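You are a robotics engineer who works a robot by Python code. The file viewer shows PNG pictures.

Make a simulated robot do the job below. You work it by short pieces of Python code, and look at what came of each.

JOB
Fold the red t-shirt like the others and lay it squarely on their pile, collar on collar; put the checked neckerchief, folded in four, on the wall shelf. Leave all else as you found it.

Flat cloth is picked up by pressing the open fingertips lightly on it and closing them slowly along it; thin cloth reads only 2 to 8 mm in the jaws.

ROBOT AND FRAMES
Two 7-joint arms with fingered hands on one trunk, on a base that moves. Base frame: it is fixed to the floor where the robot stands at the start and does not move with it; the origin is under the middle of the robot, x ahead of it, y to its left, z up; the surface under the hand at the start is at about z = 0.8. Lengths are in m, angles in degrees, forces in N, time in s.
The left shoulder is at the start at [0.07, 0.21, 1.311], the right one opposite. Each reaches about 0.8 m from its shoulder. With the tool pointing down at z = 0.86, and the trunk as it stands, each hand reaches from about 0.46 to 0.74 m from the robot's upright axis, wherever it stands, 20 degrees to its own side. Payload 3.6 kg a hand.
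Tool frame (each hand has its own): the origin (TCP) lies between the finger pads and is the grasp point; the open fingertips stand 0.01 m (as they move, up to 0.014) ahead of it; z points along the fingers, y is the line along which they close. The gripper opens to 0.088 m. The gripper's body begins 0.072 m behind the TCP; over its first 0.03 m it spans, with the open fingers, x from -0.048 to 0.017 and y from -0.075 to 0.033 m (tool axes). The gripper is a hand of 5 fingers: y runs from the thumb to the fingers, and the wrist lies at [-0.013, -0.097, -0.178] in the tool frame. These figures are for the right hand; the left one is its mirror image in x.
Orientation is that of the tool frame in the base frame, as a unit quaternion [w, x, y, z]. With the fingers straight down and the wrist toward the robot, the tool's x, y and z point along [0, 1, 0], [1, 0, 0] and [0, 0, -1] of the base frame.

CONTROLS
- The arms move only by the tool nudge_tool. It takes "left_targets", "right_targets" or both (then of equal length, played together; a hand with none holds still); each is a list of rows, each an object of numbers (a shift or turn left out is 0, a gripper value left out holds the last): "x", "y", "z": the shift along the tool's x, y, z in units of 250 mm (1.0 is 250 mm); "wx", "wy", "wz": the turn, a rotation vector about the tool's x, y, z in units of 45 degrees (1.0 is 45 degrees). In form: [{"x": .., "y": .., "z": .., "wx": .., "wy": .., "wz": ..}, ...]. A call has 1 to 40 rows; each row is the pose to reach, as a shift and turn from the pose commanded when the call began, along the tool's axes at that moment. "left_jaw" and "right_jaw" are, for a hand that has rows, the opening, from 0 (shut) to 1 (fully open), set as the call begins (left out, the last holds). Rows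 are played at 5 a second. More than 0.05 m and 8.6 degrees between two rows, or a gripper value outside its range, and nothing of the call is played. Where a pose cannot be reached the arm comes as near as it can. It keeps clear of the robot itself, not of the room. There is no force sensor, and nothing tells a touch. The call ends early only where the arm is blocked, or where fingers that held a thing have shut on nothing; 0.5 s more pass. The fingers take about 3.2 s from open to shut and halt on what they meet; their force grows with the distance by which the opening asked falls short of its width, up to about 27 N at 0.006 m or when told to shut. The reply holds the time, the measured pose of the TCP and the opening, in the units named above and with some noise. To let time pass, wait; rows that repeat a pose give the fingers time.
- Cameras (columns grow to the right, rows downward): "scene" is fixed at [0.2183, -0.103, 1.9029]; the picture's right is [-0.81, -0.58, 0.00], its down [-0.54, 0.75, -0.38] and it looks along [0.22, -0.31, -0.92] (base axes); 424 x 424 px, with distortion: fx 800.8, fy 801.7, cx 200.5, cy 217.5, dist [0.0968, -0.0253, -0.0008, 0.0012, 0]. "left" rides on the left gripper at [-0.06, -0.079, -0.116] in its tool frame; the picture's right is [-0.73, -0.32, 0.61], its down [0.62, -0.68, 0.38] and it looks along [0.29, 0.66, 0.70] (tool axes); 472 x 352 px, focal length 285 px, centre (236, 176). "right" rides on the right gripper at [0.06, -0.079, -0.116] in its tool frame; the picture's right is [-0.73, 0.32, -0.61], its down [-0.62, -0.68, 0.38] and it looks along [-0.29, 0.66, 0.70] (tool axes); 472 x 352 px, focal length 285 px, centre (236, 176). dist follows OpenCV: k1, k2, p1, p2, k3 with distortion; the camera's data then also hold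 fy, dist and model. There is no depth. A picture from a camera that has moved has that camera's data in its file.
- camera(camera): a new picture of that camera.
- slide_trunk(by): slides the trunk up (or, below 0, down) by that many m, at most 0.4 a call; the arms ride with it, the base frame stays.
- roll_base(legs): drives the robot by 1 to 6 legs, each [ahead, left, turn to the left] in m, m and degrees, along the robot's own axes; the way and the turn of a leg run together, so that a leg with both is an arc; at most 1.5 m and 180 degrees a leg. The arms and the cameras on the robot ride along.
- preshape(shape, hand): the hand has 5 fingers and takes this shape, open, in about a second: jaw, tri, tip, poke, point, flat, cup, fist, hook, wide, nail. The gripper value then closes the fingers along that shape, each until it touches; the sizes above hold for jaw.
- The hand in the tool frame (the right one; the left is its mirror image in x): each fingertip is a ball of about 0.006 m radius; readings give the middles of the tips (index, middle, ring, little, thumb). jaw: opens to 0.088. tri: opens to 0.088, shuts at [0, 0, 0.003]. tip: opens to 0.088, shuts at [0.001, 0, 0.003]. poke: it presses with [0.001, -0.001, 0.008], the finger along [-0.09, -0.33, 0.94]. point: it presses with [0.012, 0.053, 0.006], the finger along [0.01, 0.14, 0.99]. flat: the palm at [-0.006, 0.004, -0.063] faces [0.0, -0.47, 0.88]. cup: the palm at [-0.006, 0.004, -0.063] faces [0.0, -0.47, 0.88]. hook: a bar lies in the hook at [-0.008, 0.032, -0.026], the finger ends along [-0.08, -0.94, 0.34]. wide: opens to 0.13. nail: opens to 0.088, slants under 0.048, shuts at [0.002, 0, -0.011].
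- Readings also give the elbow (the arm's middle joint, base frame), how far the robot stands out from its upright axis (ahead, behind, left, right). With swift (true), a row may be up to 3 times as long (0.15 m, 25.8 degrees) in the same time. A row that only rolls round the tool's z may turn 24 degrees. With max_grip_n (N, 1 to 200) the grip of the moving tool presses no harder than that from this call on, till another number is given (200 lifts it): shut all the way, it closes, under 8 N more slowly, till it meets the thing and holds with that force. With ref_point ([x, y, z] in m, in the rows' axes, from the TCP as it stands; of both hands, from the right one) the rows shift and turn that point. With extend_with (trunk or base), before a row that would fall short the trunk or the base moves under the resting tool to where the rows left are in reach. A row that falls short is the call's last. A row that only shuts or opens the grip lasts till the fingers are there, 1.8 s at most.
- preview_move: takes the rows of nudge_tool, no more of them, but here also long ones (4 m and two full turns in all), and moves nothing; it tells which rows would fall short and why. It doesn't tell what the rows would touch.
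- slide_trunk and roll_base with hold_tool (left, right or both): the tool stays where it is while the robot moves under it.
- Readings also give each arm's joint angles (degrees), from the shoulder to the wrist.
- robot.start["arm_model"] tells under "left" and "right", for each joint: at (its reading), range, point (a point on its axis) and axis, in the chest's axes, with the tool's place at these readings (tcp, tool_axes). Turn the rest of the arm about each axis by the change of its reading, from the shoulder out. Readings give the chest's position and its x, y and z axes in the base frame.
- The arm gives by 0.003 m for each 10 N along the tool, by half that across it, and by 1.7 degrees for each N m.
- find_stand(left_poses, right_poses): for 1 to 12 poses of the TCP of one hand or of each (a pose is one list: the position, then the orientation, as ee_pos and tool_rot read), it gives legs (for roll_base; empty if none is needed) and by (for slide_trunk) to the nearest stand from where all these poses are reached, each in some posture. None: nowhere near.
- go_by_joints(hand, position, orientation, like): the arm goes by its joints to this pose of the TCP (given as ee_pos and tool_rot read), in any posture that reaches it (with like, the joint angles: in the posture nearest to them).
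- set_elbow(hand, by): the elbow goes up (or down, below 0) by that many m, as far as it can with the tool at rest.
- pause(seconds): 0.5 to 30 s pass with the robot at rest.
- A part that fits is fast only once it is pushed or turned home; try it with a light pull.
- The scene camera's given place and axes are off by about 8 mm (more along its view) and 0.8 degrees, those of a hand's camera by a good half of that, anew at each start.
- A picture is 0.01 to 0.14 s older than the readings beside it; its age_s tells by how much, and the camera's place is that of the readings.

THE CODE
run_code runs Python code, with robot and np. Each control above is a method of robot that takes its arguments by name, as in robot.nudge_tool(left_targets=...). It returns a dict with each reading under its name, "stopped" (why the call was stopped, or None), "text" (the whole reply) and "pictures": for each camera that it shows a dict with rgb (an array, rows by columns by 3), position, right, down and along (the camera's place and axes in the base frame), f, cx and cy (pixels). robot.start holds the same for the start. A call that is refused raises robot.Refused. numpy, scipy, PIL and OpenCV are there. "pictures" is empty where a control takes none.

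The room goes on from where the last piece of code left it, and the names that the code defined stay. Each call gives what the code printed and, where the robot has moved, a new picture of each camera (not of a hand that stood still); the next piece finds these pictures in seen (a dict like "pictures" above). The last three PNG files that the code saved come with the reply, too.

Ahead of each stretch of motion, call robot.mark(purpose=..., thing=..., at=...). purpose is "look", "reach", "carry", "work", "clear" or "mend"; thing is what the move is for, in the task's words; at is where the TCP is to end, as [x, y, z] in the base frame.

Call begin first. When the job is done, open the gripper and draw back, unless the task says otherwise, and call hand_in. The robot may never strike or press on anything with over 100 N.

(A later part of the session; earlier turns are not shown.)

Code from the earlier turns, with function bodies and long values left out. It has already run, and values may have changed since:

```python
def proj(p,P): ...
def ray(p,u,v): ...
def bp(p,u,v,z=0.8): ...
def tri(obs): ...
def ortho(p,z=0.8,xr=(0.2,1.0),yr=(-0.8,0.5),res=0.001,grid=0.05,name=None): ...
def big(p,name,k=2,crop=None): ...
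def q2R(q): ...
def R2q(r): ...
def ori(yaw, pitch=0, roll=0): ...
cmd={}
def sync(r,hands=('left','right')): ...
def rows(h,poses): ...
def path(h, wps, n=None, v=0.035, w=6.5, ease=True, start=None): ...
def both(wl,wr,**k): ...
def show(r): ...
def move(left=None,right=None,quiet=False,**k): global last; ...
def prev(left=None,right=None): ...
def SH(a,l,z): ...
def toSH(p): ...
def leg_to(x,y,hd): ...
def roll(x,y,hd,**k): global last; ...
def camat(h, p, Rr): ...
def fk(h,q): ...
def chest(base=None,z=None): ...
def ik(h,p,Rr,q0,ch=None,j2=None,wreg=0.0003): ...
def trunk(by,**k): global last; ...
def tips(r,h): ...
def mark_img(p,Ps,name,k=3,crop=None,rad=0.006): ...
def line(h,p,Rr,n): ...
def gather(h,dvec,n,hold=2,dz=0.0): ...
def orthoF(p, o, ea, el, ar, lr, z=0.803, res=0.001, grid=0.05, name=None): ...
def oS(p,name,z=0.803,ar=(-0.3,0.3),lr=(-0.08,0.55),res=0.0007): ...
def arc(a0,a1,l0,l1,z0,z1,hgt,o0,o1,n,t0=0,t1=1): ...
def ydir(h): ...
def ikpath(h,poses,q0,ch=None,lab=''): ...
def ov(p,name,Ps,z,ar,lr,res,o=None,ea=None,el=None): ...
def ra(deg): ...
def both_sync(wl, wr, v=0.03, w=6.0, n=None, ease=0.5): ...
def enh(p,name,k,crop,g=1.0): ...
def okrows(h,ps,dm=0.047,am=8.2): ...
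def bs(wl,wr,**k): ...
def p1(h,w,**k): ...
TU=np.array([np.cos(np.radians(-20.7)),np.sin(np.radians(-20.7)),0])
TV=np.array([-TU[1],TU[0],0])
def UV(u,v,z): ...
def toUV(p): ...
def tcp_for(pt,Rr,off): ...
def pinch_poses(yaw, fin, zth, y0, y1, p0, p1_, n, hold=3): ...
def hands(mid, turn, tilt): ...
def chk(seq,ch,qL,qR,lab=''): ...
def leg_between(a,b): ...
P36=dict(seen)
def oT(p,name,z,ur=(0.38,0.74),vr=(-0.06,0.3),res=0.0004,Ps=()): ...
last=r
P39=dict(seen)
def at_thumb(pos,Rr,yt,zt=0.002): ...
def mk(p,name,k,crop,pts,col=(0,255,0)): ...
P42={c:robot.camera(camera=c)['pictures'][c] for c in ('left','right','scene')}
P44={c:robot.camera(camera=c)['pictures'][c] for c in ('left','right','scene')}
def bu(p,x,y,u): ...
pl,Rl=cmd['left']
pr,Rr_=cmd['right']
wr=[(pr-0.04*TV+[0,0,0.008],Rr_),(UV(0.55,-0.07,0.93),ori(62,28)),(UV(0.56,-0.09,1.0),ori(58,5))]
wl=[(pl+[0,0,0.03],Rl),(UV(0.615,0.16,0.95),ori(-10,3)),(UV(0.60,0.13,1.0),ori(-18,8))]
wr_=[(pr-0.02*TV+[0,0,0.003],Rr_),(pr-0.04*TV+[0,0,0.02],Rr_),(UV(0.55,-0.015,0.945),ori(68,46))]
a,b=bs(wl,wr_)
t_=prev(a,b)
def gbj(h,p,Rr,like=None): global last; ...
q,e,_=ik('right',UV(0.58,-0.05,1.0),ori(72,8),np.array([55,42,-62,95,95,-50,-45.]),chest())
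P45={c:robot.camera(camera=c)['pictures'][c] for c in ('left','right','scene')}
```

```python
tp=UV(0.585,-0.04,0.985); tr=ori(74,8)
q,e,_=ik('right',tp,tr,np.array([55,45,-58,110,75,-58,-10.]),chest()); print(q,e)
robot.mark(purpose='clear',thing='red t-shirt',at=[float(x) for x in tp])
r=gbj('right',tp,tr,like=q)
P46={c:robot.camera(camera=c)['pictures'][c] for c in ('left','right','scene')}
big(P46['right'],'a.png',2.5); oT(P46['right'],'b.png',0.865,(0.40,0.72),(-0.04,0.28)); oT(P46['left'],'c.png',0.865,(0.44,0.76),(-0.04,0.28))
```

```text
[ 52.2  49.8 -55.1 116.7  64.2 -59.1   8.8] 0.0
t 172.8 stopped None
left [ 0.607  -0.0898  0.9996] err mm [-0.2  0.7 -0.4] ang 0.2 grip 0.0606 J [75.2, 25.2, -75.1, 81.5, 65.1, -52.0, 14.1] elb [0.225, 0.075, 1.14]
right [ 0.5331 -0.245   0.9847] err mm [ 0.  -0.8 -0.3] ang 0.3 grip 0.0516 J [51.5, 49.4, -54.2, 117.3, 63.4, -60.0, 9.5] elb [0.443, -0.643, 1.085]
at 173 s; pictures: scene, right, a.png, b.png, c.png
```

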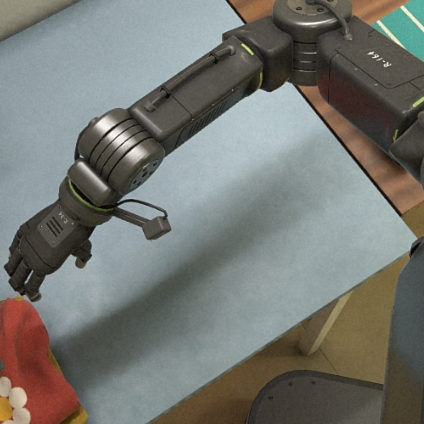

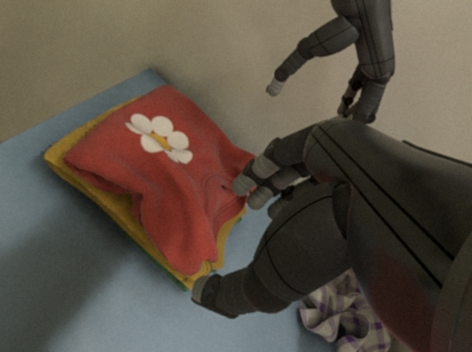

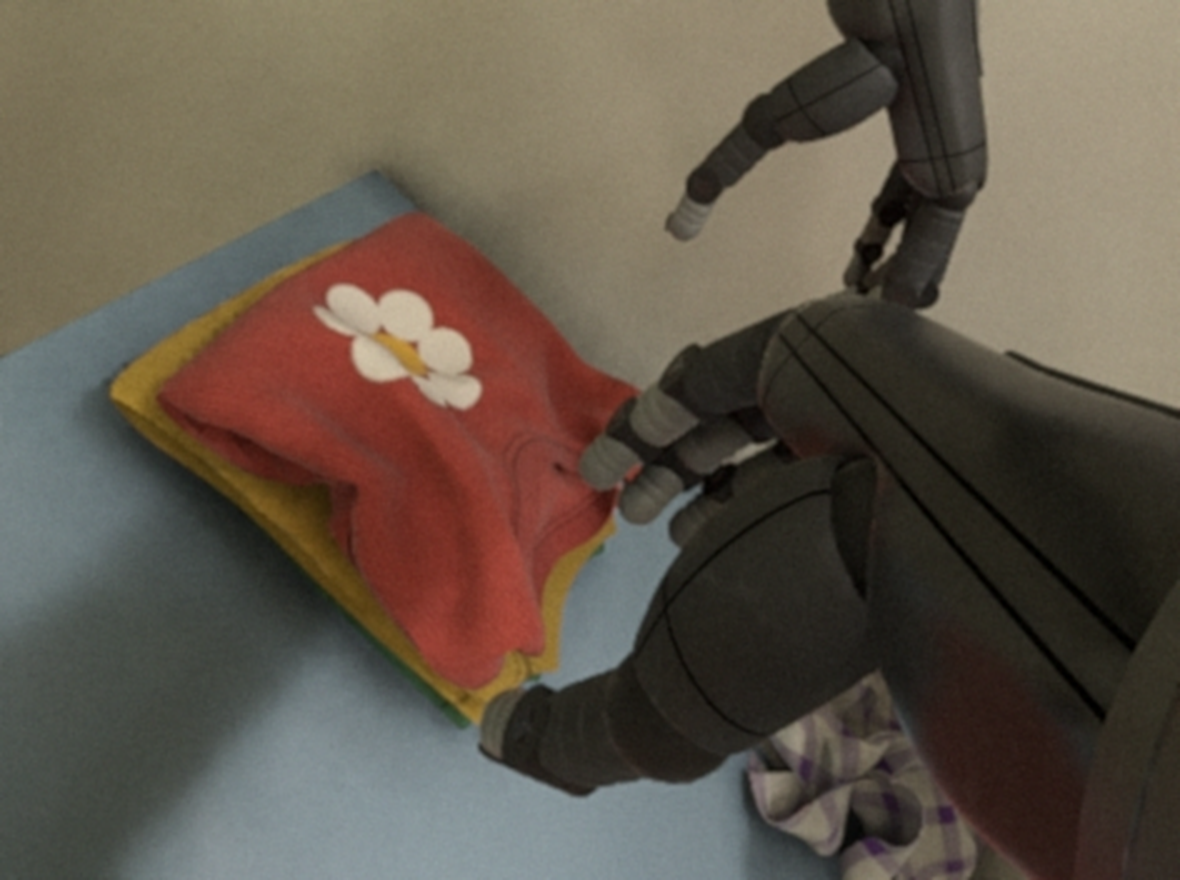

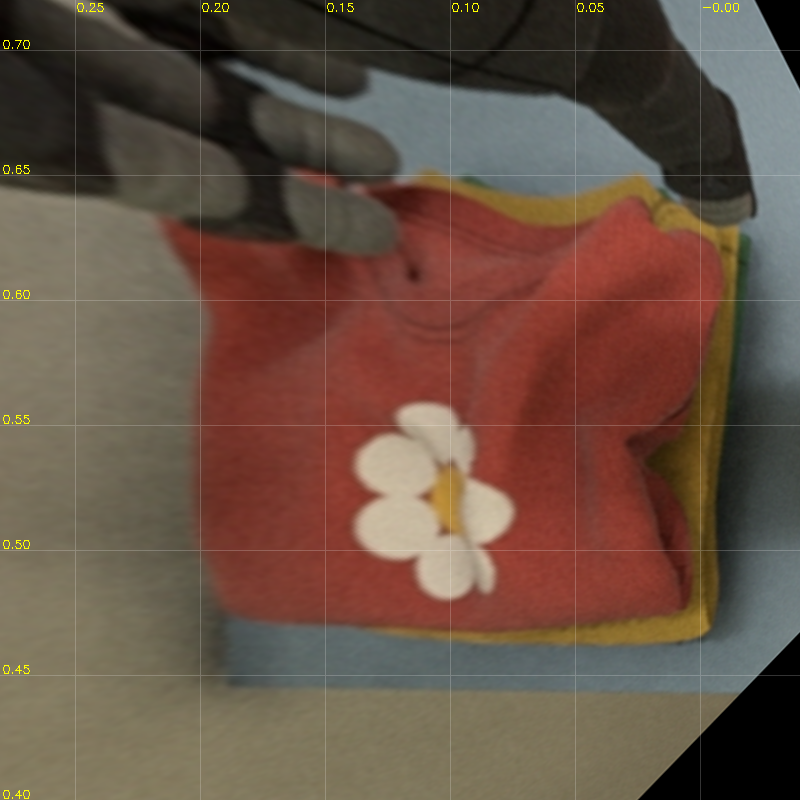

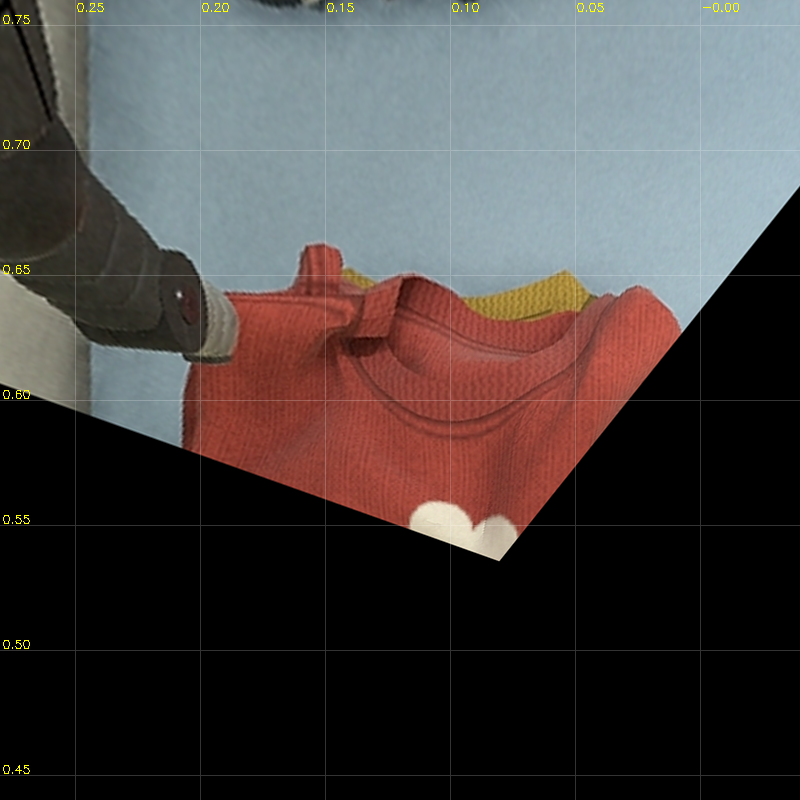

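```python
enh(P45['right'],'a.png',4.5,(0,160,260,352)); enh(P46['right'],'b.png',5,(30,70,270,300))
for nm,o in dict(hump=[(P45['right'],140,280),(P46['right'],137,194)],flc=[(P45['right'],128,217),(P46['right'],161,141),(P46['scene'],3,409)],FR=[(P45['right'],8,253),(P46['right'],65,158),(P46['scene'],80,406)]).items():
    X,e=tri(o); print(nm,toUV(X).round(4),np.round(e,4))
```

```text
hump [0.5393 0.0165 0.8786] [0.0003 0.0003]
flc [0.5179 0.0958 0.8741] [0.0036 0.0048 0.004 ]
FR [0.4712 0.0171 0.8513] [0.0013 0.0029 0.0031]
at 173 s; pictures: a.png, b.png
```

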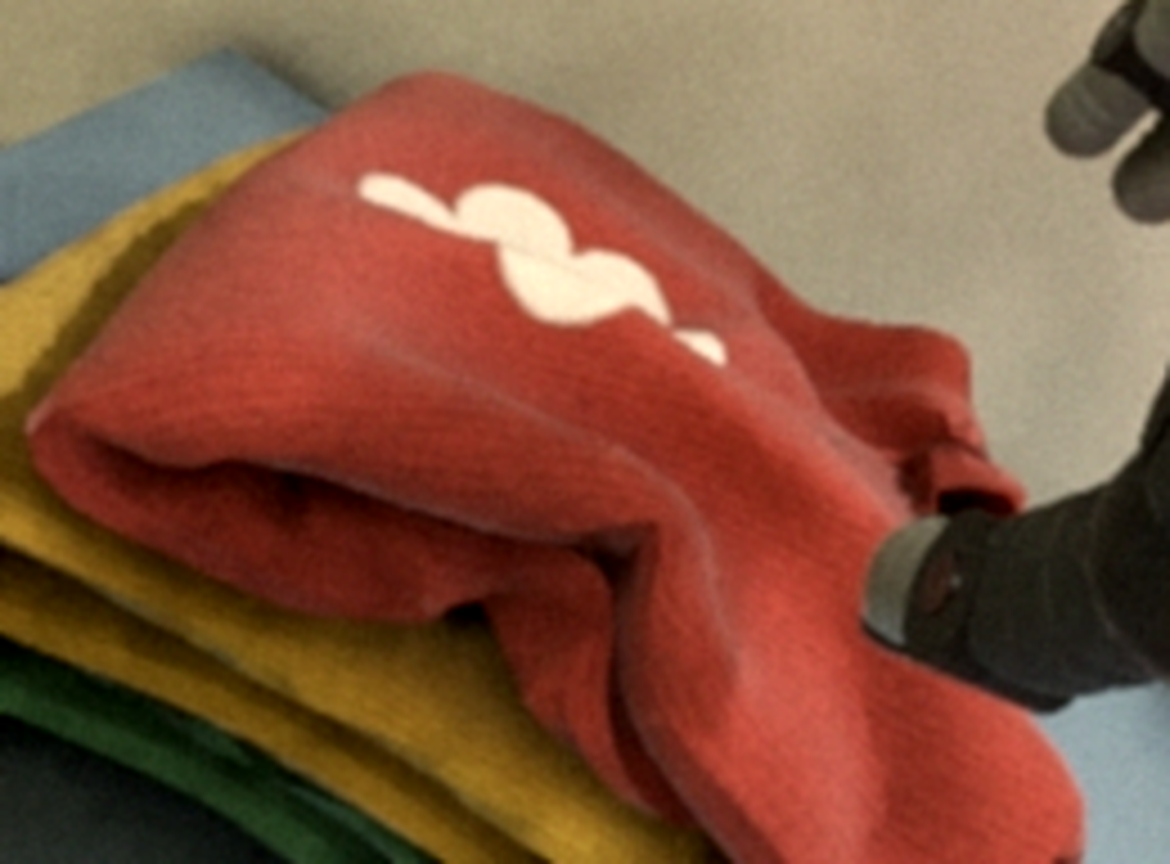

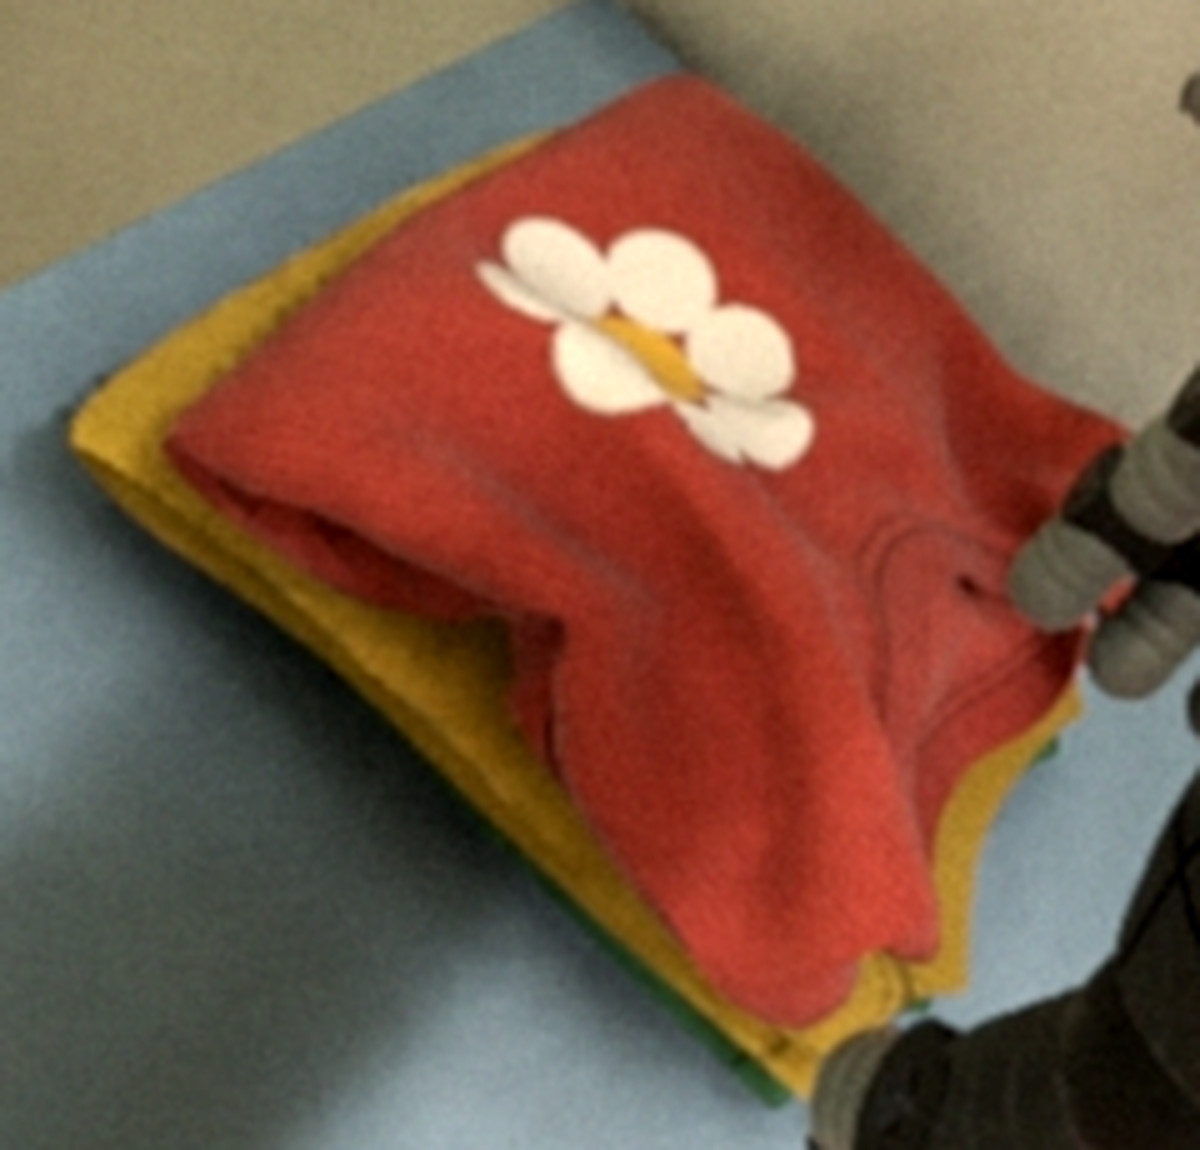

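```python
robot.mark(purpose='work',thing='red t-shirt',at=[float(x) for x in UV(0.555,0.04,0.812)])
r=robot.preshape(shape='flat',hand='right'); last=r
print(r['right_fingertips'],r['right_grip_width'],r['right_ee_pos'])
for pt in (24,26,28,30,32):
    Rf=ori(69.3,pt); print(pt,[ (Rf.apply(t)@TU).round(3) for t in r['right_fingertips']],[ (Rf.apply(t)@TV).round(3) for t in r['right_fingertips']],[Rf.apply(t)[2].round(3) for t in r['right_fingertips']],Rf.apply([-0.006,0.004,-0.063]).round(3))
```

```text
[[0.0102, 0.077, -0.0169], [-0.009, 0.0888, -0.0145], [-0.0271, 0.0792, -0.0176], [-0.0448, 0.0599, -0.0271], [0.0391, 0.0435, -0.0383]] 0.0806 [0.5328, -0.2445, 0.9848]
24 [np.float64(-0.01), np.float64(0.009), np.float64(0.027), np.float64(0.045), np.float64(-0.039)] [np.float64(0.063), np.float64(0.075), np.float64(0.065), np.float64(0.044), np.float64(0.024)] [np.float64(0.047), np.float64(0.049), np.float64(0.048), np.float64(0.049), np.float64(0.053)] [-0.002 -0.023  0.059]
26 [np.float64(-0.01), np.float64(0.009), np.float64(0.027), np.float64(0.045), np.float64(-0.039)] [np.float64(0.062), np.float64(0.073), np.float64(0.063), np.float64(0.042), np.float64(0.022)] [np.float64(0.049), np.float64(0.052), np.float64(0.051), np.float64(0.051), np.float64(0.053)] [-0.003 -0.025  0.058]
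28 [np.float64(-0.01), np.float64(0.009), np.float64(0.027), np.float64(0.045), np.float64(-0.039)] [np.float64(0.06), np.float64(0.072), np.float64(0.062), np.float64(0.04), np.float64(0.02)] [np.float64(0.051), np.float64(0.054), np.float64(0.053), np.float64(0.052), np.float64(0.054)] [-0.004 -0.026  0.058]
30 [np.float64(-0.01), np.float64(0.009), np.float64(0.027), np.float64(0.045), np.float64(-0.039)] [np.float64(0.058), np.float64(0.07), np.float64(0.06), np.float64(0.038), np.float64(0.019)] [np.float64(0.053), np.float64(0.057), np.float64(0.055), np.float64(0.053), np.float64(0.055)] [-0.004 -0.028  0.057]
32 [np.float64(-0.01), np.float64(0.009), np.float64(0.027), np.float64(0.045), np.float64(-0.039)] [np.float64(0.056), np.float64(0.068), np.float64(0.058), np.float64(0.036), np.float64(0.017)] [np.float64(0.055), np.float64(0.059), np.float64(0.057), np.float64(0.055), np.float64(0.056)] [-0.005 -0.03   0.056]
at 174 s; pictures: scene, right
```

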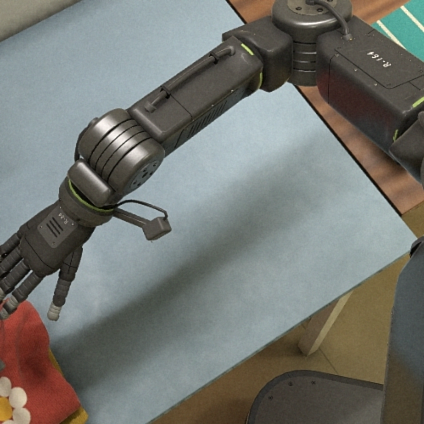

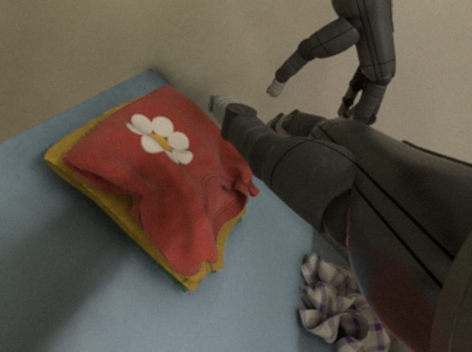

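```python
Rf=ori(72,33)
w=[(UV(0.565,0.045,0.88),ori(73,28)),(UV(0.56,0.058,0.835),Rf)]
b=p1('right',w); b+= [(UV(0.56,0.058,z),Rf) for z in (0.824,0.815,0.809)]
t_=prev(None,b); print(len(b),t_[:300]); assert t_.startswith('every')
robot.mark(purpose='work',thing='red t-shirt',at=[float(x) for x in b[-1][0]])
r=move(None,b)
print(r['right_fingertips'])
P47={c:robot.camera(camera=c)['pictures'][c] for c in ('left','right','scene')}
big(P47['right'],'a.png',2); big(P47['left'],'b.png',2)
```

```text
10 every row is in reach
right fingertips at the last pose, as now bent (base frame): [[0.552, -0.088, 0.865], [0.573, -0.083, 0.869], [0.588, -0.098, 0.866], [0.598, -0.124, 0.864], [0.512, -0.116, 0.865]]
t 176.2 stopped None
left [ 0.6068 -0.0896  0.9996] err mm [-0.4  0.9 -0.4] ang 0.2 grip 0.0606 J [75.2, 25.2, -75.2, 81.5, 65.1, -52.0, 14.1] elb [0.225, 0.075, 1.14]
right [ 0.5438 -0.1438  0.8095] err mm [-0.6 -0.1  0.5] ang 0.1 grip 0.0 J [32.2, 31.2, -61.9, 86.2, 45.6, -9.2, -2.3] elb [0.389, -0.579, 0.981]
[[0.0099, 0.0809, -0.0206], [-0.0089, 0.087, -0.0126], [-0.0276, 0.0825, -0.0209], [-0.0458, 0.063, -0.0295], [0.0338, 0.0477, -0.0395]]
at 176 s; pictures: scene, right, a.png, b.png
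```

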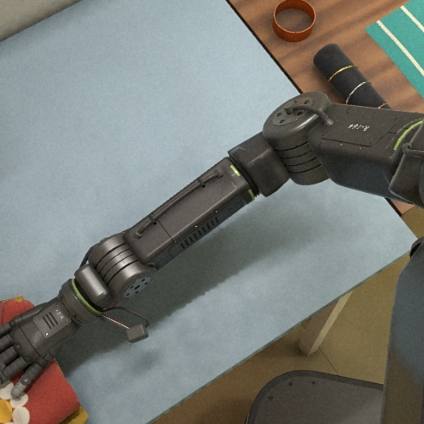

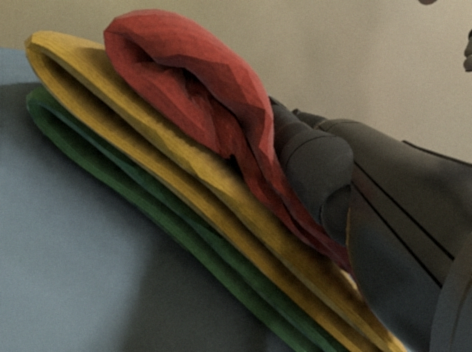

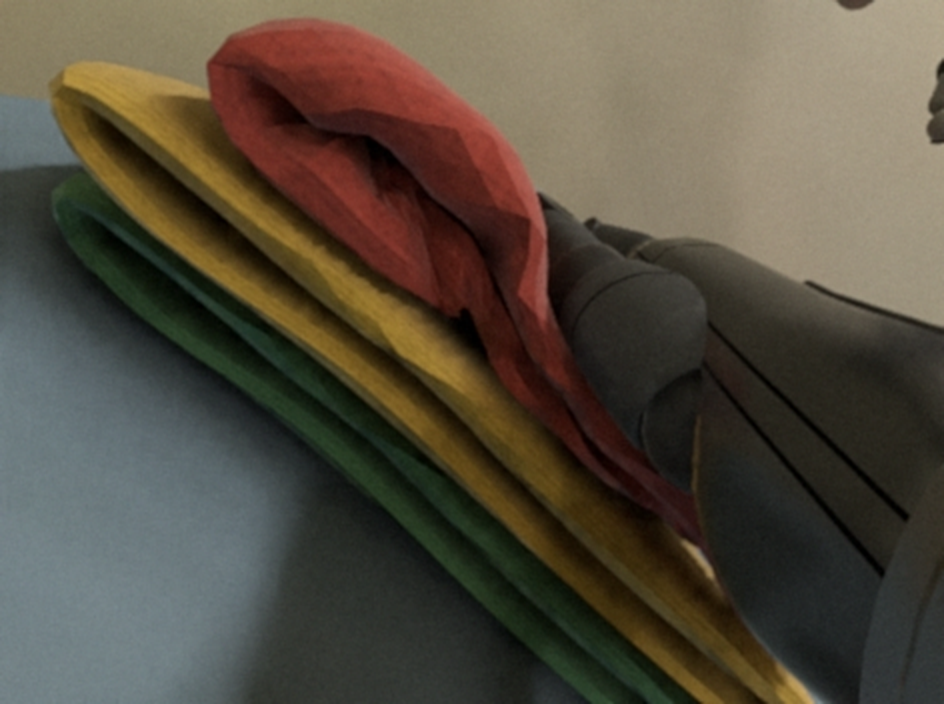

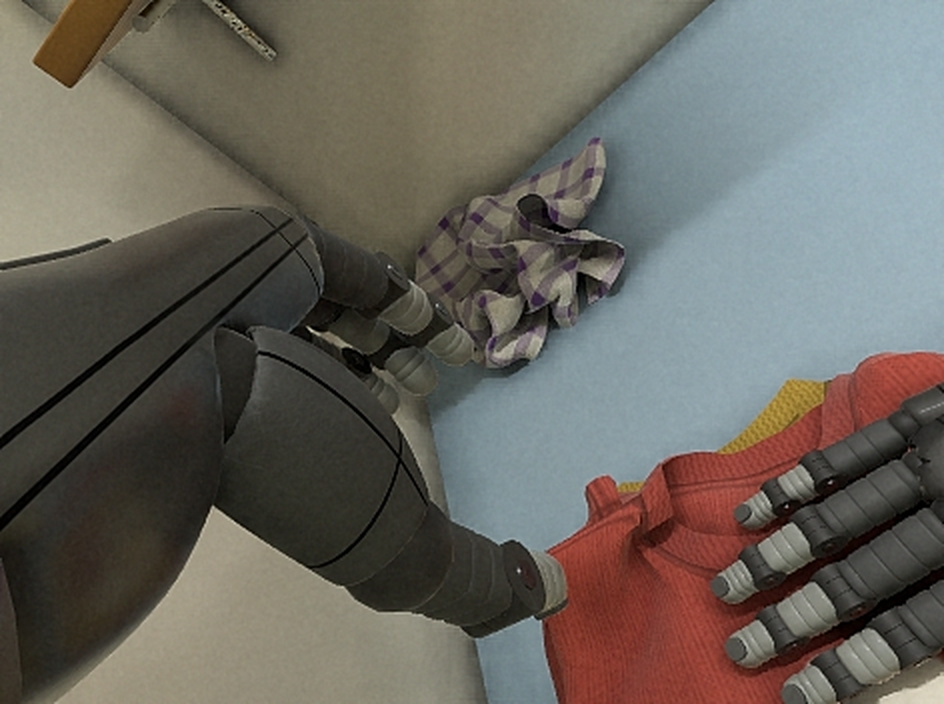

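```python
def avg(c,n=4):
    ps=[robot.camera(camera=c)['pictures'][c] for i in range(n)]
    p=dict(ps[-1]); p['rgb']=np.mean([q['rgb'].astype(np.float32) for q in ps],0).round().astype(np.uint8); return p
La=avg('left',5)
enh(La,'a.png',9,(200,60,325,195))
enh(P42['left'],'b.png',7,(200,0,370,95))
enh(P46['right'],'c.png',8,(290,255,400,352))
```

```text
at 176 s; pictures: a.png, b.png, c.png
```

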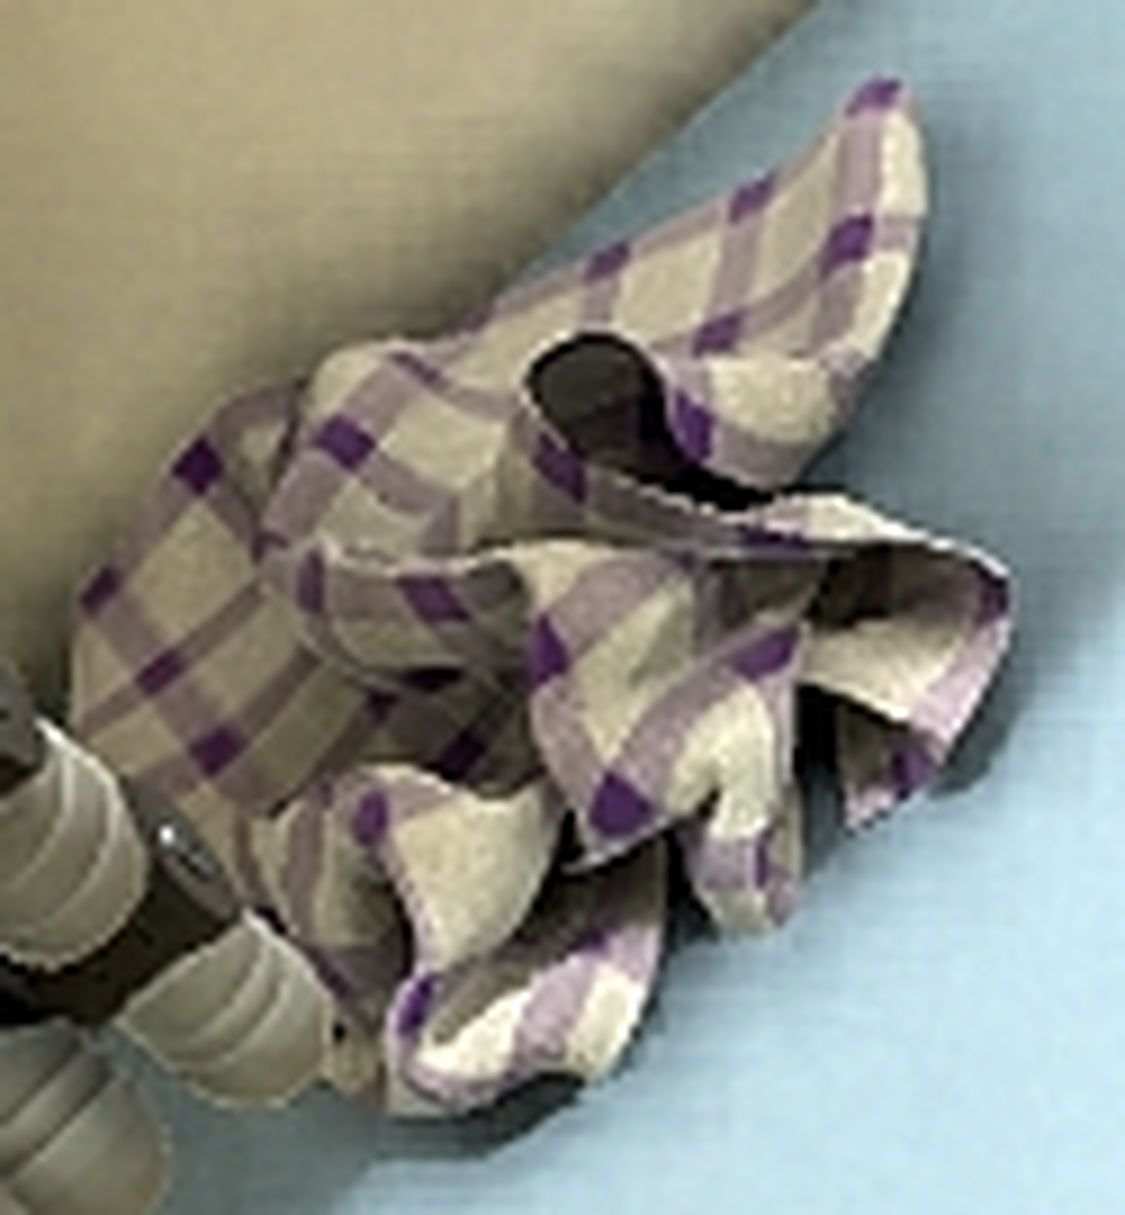

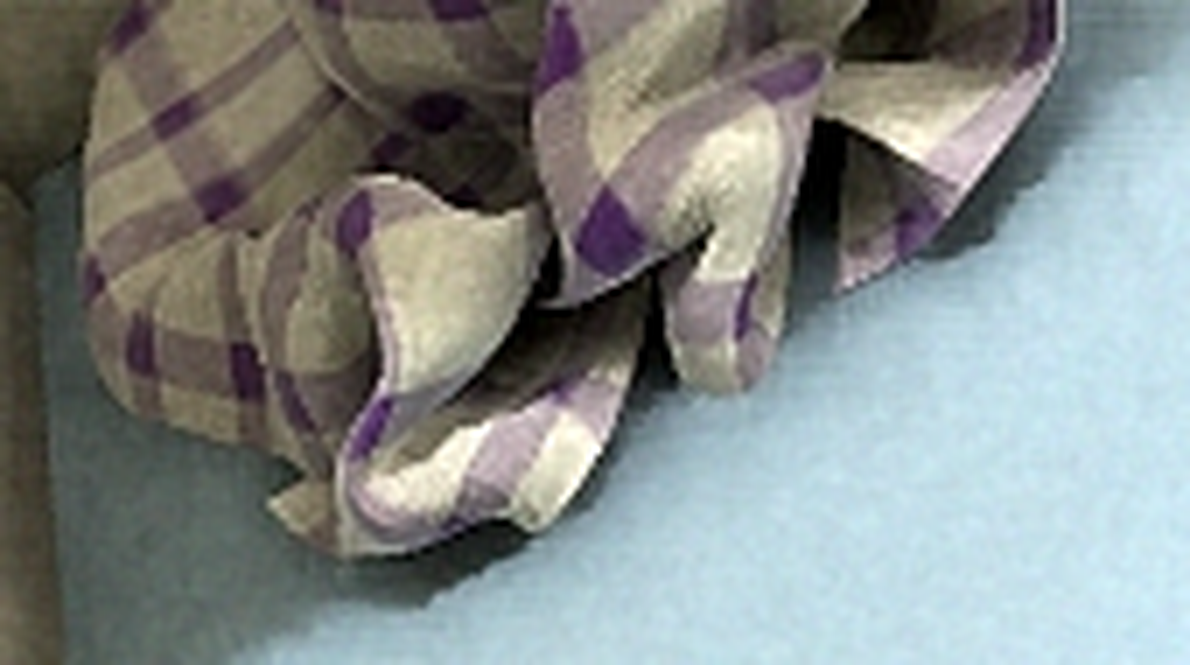

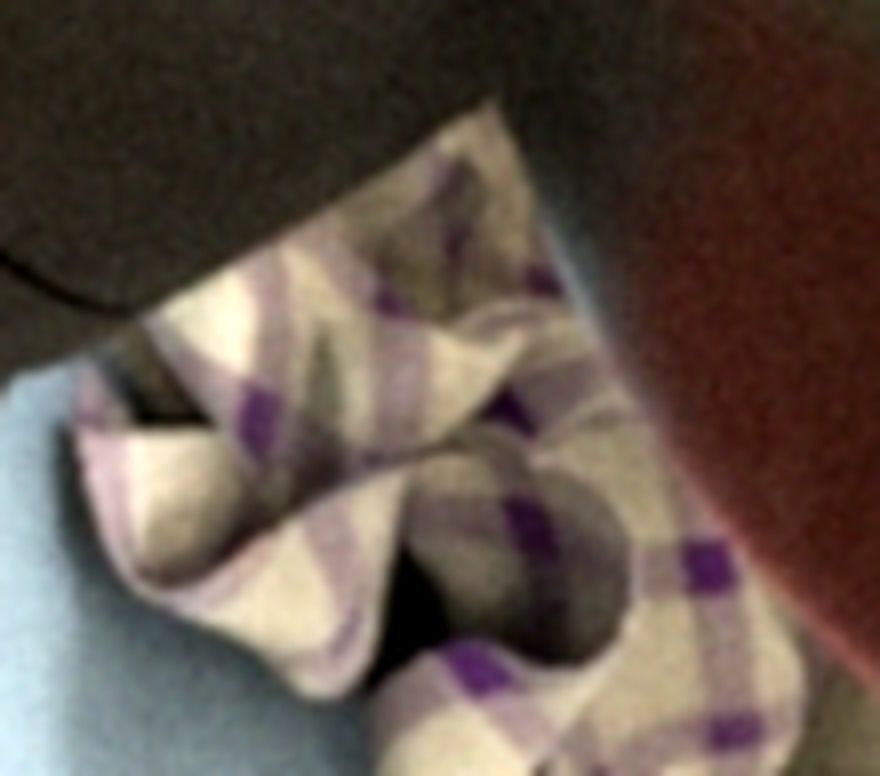

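```python
A=lambda x,y:(La,200+x/9-.5,60+y/9-.5)
B=lambda x,y:(P42['left'],200+x/7-.5,y/7-.5)
C=lambda x,y:(P46['right'],290+x/8-.5,255+y/8-.5)
F=dict(C1=[A(848,832),B(834,295),C(80,365)],C1sq=[A(908,770),B(915,232)],loop=[A(995,595),B(1040,15),C(160,600)],sq1=[A(770,650),B(790,78),C(258,422)],sq2=[A(622,805),B(612,235)],sq3=[A(545,650),B(560,50),C(385,297)],sq4=[A(372,818),B(355,222)],sq5=[A(415,1000),B(370,425)],sq6=[A(160,672),B(175,115)],sq7=[A(217,752),B(220,200)],sq8=[A(432,598),B(460,3),C(510,412)],sq9=[A(692,425),C(475,667)],sq10=[A(560,462),C(530,525)],lobe=[A(745,930),B(735,390)])
for k,o in F.items():
    X,e=tri(o); print(k,toUV(X).round(3),np.round(e,4))
print('C2',toUV(bp(P42['left'],200+268/7-.5,502/7-.5,0.803)).round(3),toUV(bp(P42['left'],200+268/7-.5,502/7-.5,0.815)).round(3))
X,e=tri([B(268,502),(P44['left'],216.5,62),(P39['left'],246.5,80)]); print(toUV(X),e)
print('tail',toUV(bp(La,*A(885,80)[1:],0.82)).round(3))
oT(La,'a.png',0.82,(0.76,1.08),(0.0,0.32))
# shelf's front left corner
X,e=tri([(P36['left'],190+135/6-.5,152/6-.5),(La,16.5,31.5)]); print('shelf FL top',toUV(X),e)
X,e=tri([(P36['left'],190+172/6-.5,208/6-.5),(La,35.5,43.5)]); print('shelf FL low',toUV(X),e)
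```

```text
C1 [0.84  0.123 0.795] [0.0019 0.0023 0.0043]
C1sq [0.84  0.108 0.8  ] [0.0004 0.0004]
loop [0.849 0.079 0.811] [0.0006 0.0027 0.0031]
sq1 [0.855 0.114 0.825] [0.0019 0.0016 0.0034]
sq2 [0.848 0.148 0.827] [0.0001 0.0001]
sq3 [0.867 0.142 0.846] [0.0029 0.0023 0.0052]
sq4 [0.861 0.183 0.85 ] [0. 0.]
sq5 [0.838 0.197 0.831] [0.0002 0.0002]
sq6 [1.017 0.241 0.81 ] [0. 0.]
sq7 [0.984 0.235 0.804] [0.0001 0.0001]
sq8 [0.931 0.162 0.829] [0.0027 0.003  0.0049]
sq9 [0.922 0.104 0.824] [0.0032 0.0032]
sq10 [0.916 0.125 0.841] [0.0033 0.0033]
lobe [0.825 0.143 0.806] [0.0019 0.0019]
C2 [0.878 0.236 0.803] [0.86  0.229 0.815]
[0.86624676 0.23093051 0.80856736] [0.0018882974413190982, 0.0011323873751041655, 0.0017534439120067984]
tail [0.982 0.037 0.82 ]
shelf FL top [0.84916396 0.23266141 1.14346278] [0.00039371326128582687, 0.0003937132612856048]
shelf FL low [0.85637481 0.23495266 1.12692369] [0.00045775818616698, 0.0004577581861667467]
at 176 s; pictures: a.png
```

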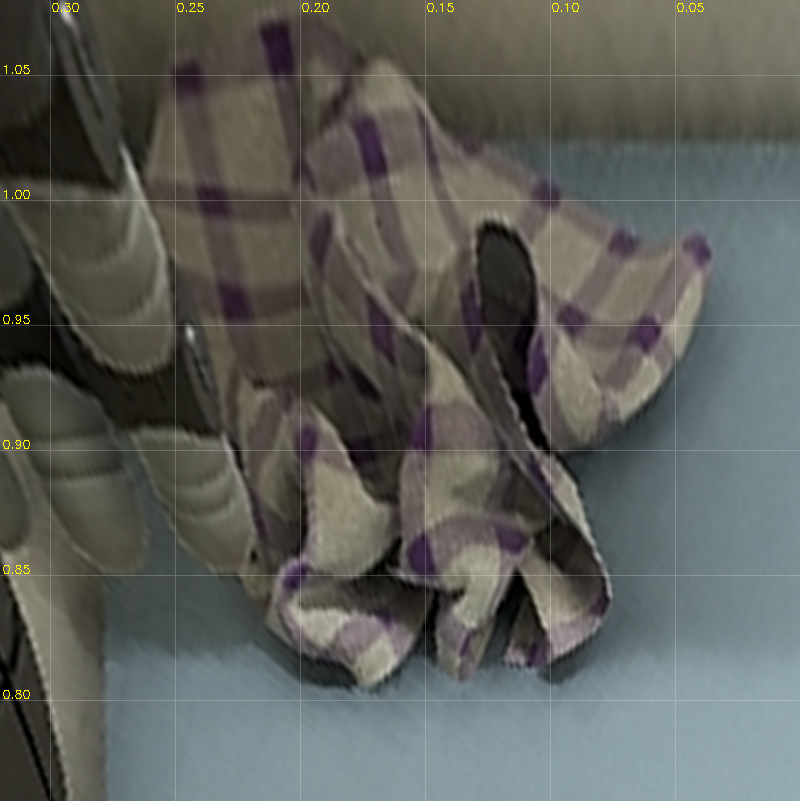

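```python
w=[(UV(0.56,0.055,0.85),ori(72,27)),(UV(0.585,-0.03,0.93),ori(70,16)),(UV(0.61,-0.12,0.98),ori(66,14))]
b=p1('right',w); t_=prev(None,b); print(len(b),t_[:300]); assert t_.startswith('every')
robot.mark(purpose='clear',thing='red t-shirt',at=[float(x) for x in b[-1][0]])
r=move(None,b)
P48={c:robot.camera(camera=c)['pictures'][c] for c in ('left','right','scene')}
enh(P48['right'],'a.png',3.5,(0,40,330,330)); oT(P48['right'],'b.png',0.862,(0.40,0.72),(-0.04,0.28)); oT(P48['scene'],'c.png',0.855,(0.40,0.72),(-0.04,0.28))
```

```text
10 every row is in reach
right fingertips at the last pose, as now bent (base frame): [[0.549, -0.256, 1.019], [0.57, -0.257, 1.014], [0.584, -0.271, 1.019], [0.592, -0.297, 1.024], [0.512, -0.28, 1.029]]
t 178.8 stopped None
left [ 0.6071 -0.0902  0.9998] err mm [-0.1  0.3 -0.2] ang 0.2 grip 0.0606 J [75.2, 25.1, -75.1, 81.3, 65.2, -52.0, 14.0] elb [0.225, 0.074, 1.14]
right [ 0.5279 -0.328   0.9798] err mm [-0.3 -0.1 -0.2] ang 0.2 grip 0.0 J [33.9, 68.3, -43.1, 129.2, 60.2, -45.6, 14.5] elb [0.386, -0.735, 1.11]
at 179 s; pictures: scene, right, a.png, b.png, c.png
```

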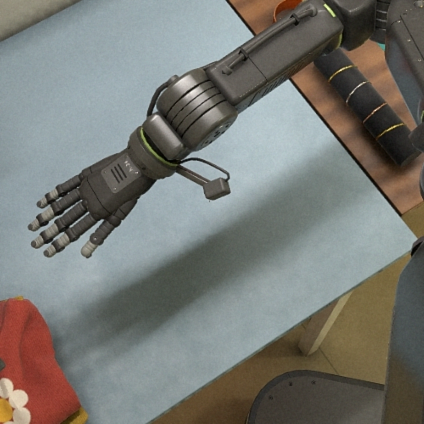

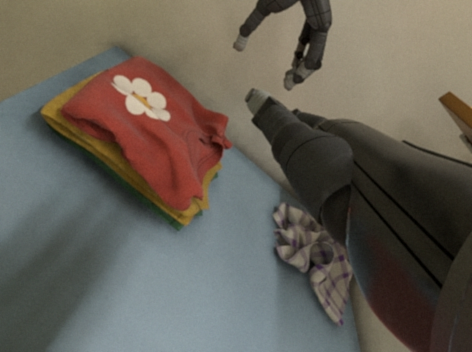

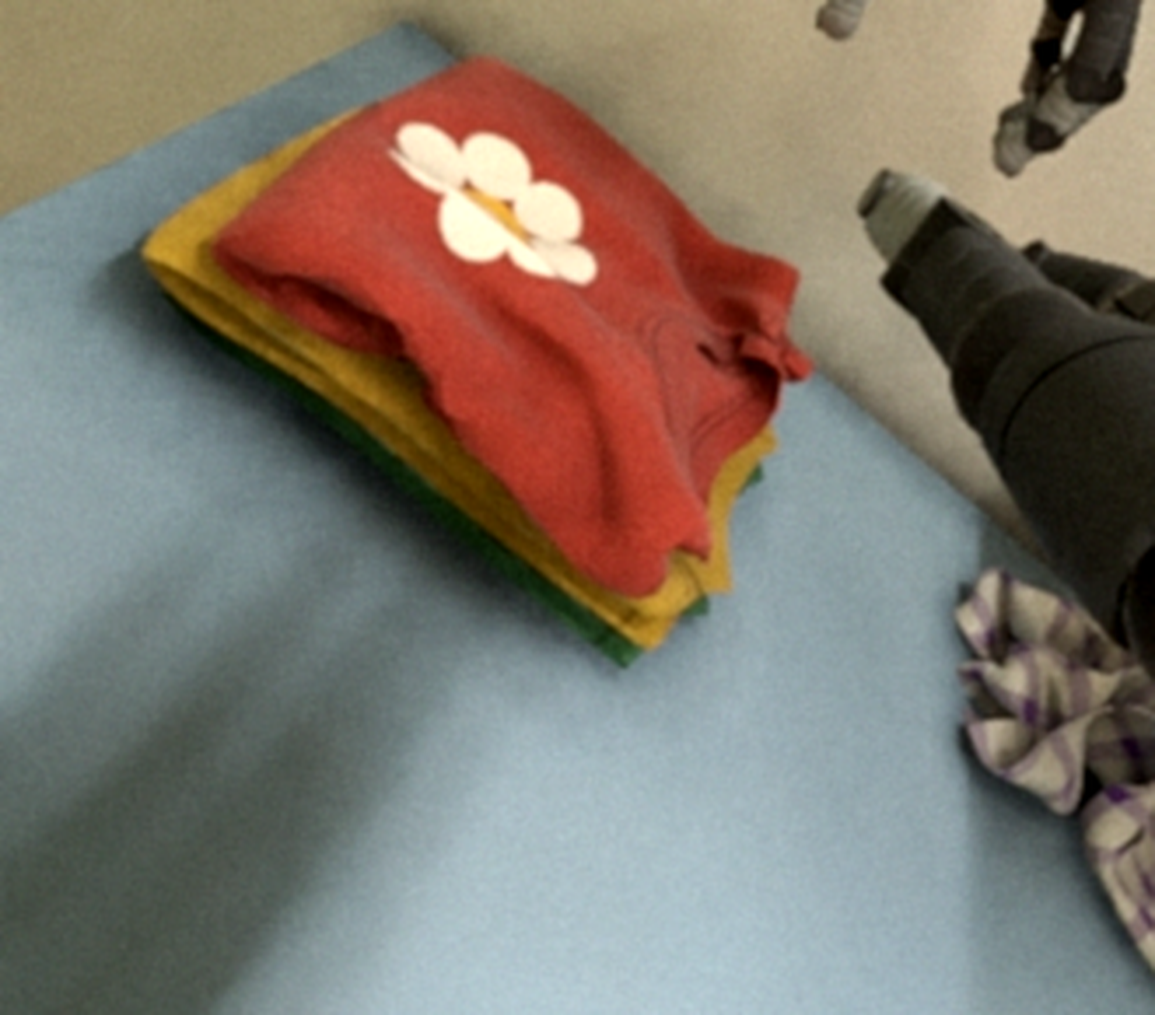

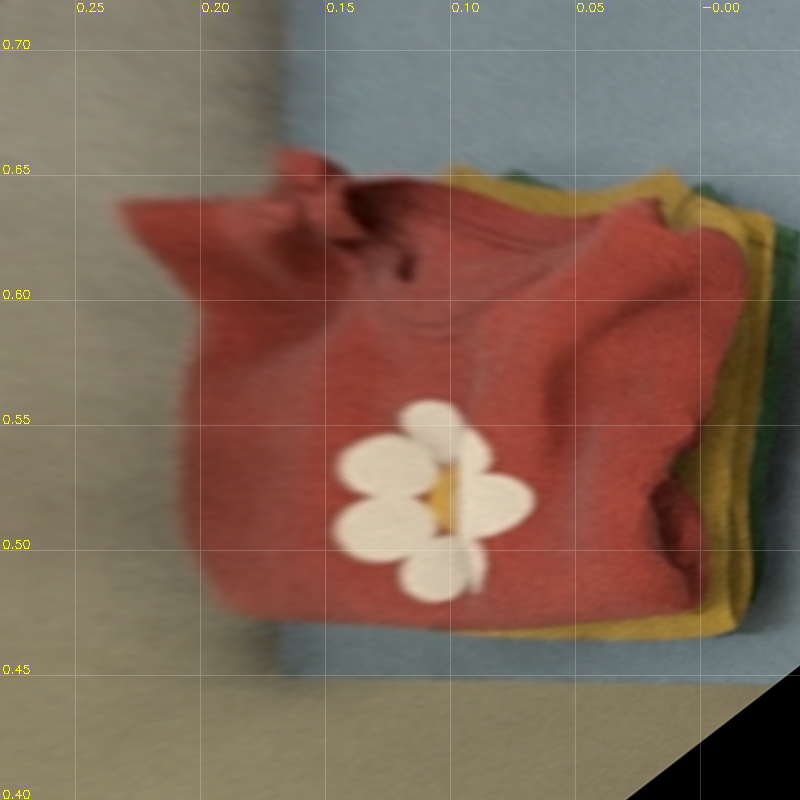

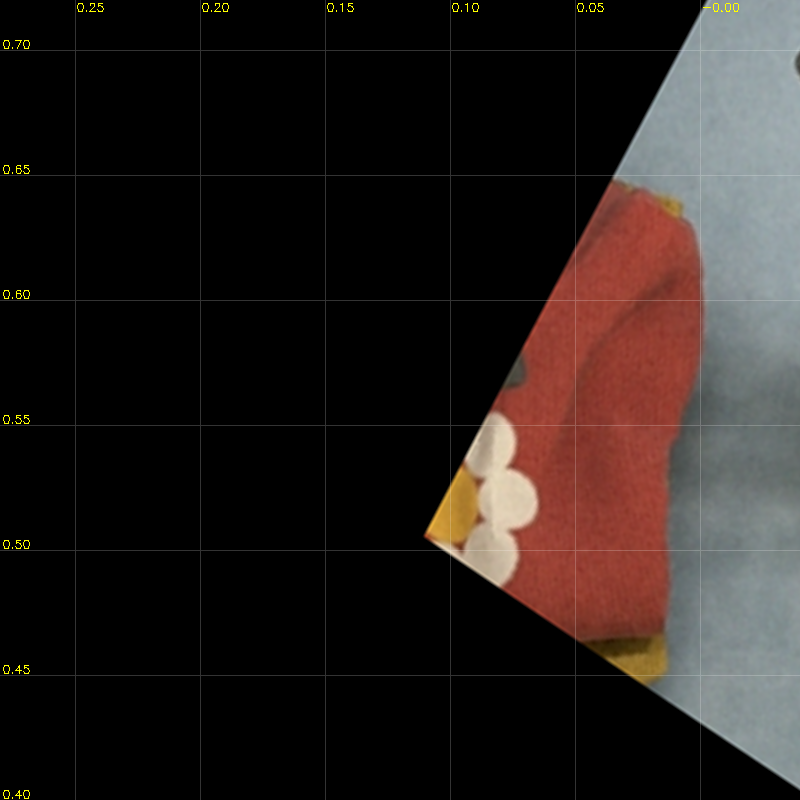

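```python
enh(P48['right'],'a.png',6,(280,80,472,340))
B0=UV(0.166,-0.24,0)
robot.mark(purpose='reach',thing='checked neckerchief',at=[float(x) for x in UV(0.79,-0.23,1.0)])
r=robot.preshape(shape='jaw',hand='right'); last=r
r=roll(B0[0],B0[1],-20.7)
print(toUV(np.r_[r['robot x, y, heading'][:2],0]),[toUV(cmd[h][0]).round(3) for h in ('left','right')])
P49={c:robot.camera(camera=c)['pictures'][c] for c in ('left','right','scene')}
big(P49['left'],'b.png',2)
```

```text
base [0.0671, -0.2877, -20.7] stands [0.69, 0.27, 0.39, 0.56] chest [0.0709, -0.2874, 1.207]
t 182.1 stopped None
left [ 0.6594 -0.504   0.9998] err mm [0. 0. 0.] ang 0.0 grip 0.0606 J [75.2, 25.2, -75.1, 81.4, 65.1, -52.1, 14.1] elb [0.509, -0.116, 1.14]
right [ 0.4343 -0.6144  0.9799] err mm [0. 0. 0.] ang 0.0 grip 0.085 J [33.9, 68.4, -43.1, 129.2, 60.3, -45.6, 14.5] elb [0.044, -0.799, 1.11]
[ 0.16446301 -0.24540909  0.        ] [array([ 0.795, -0.238,  1.   ]), array([ 0.623, -0.421,  0.98 ])]
at 182 s; pictures: scene, right, left, a.png, b.png
```

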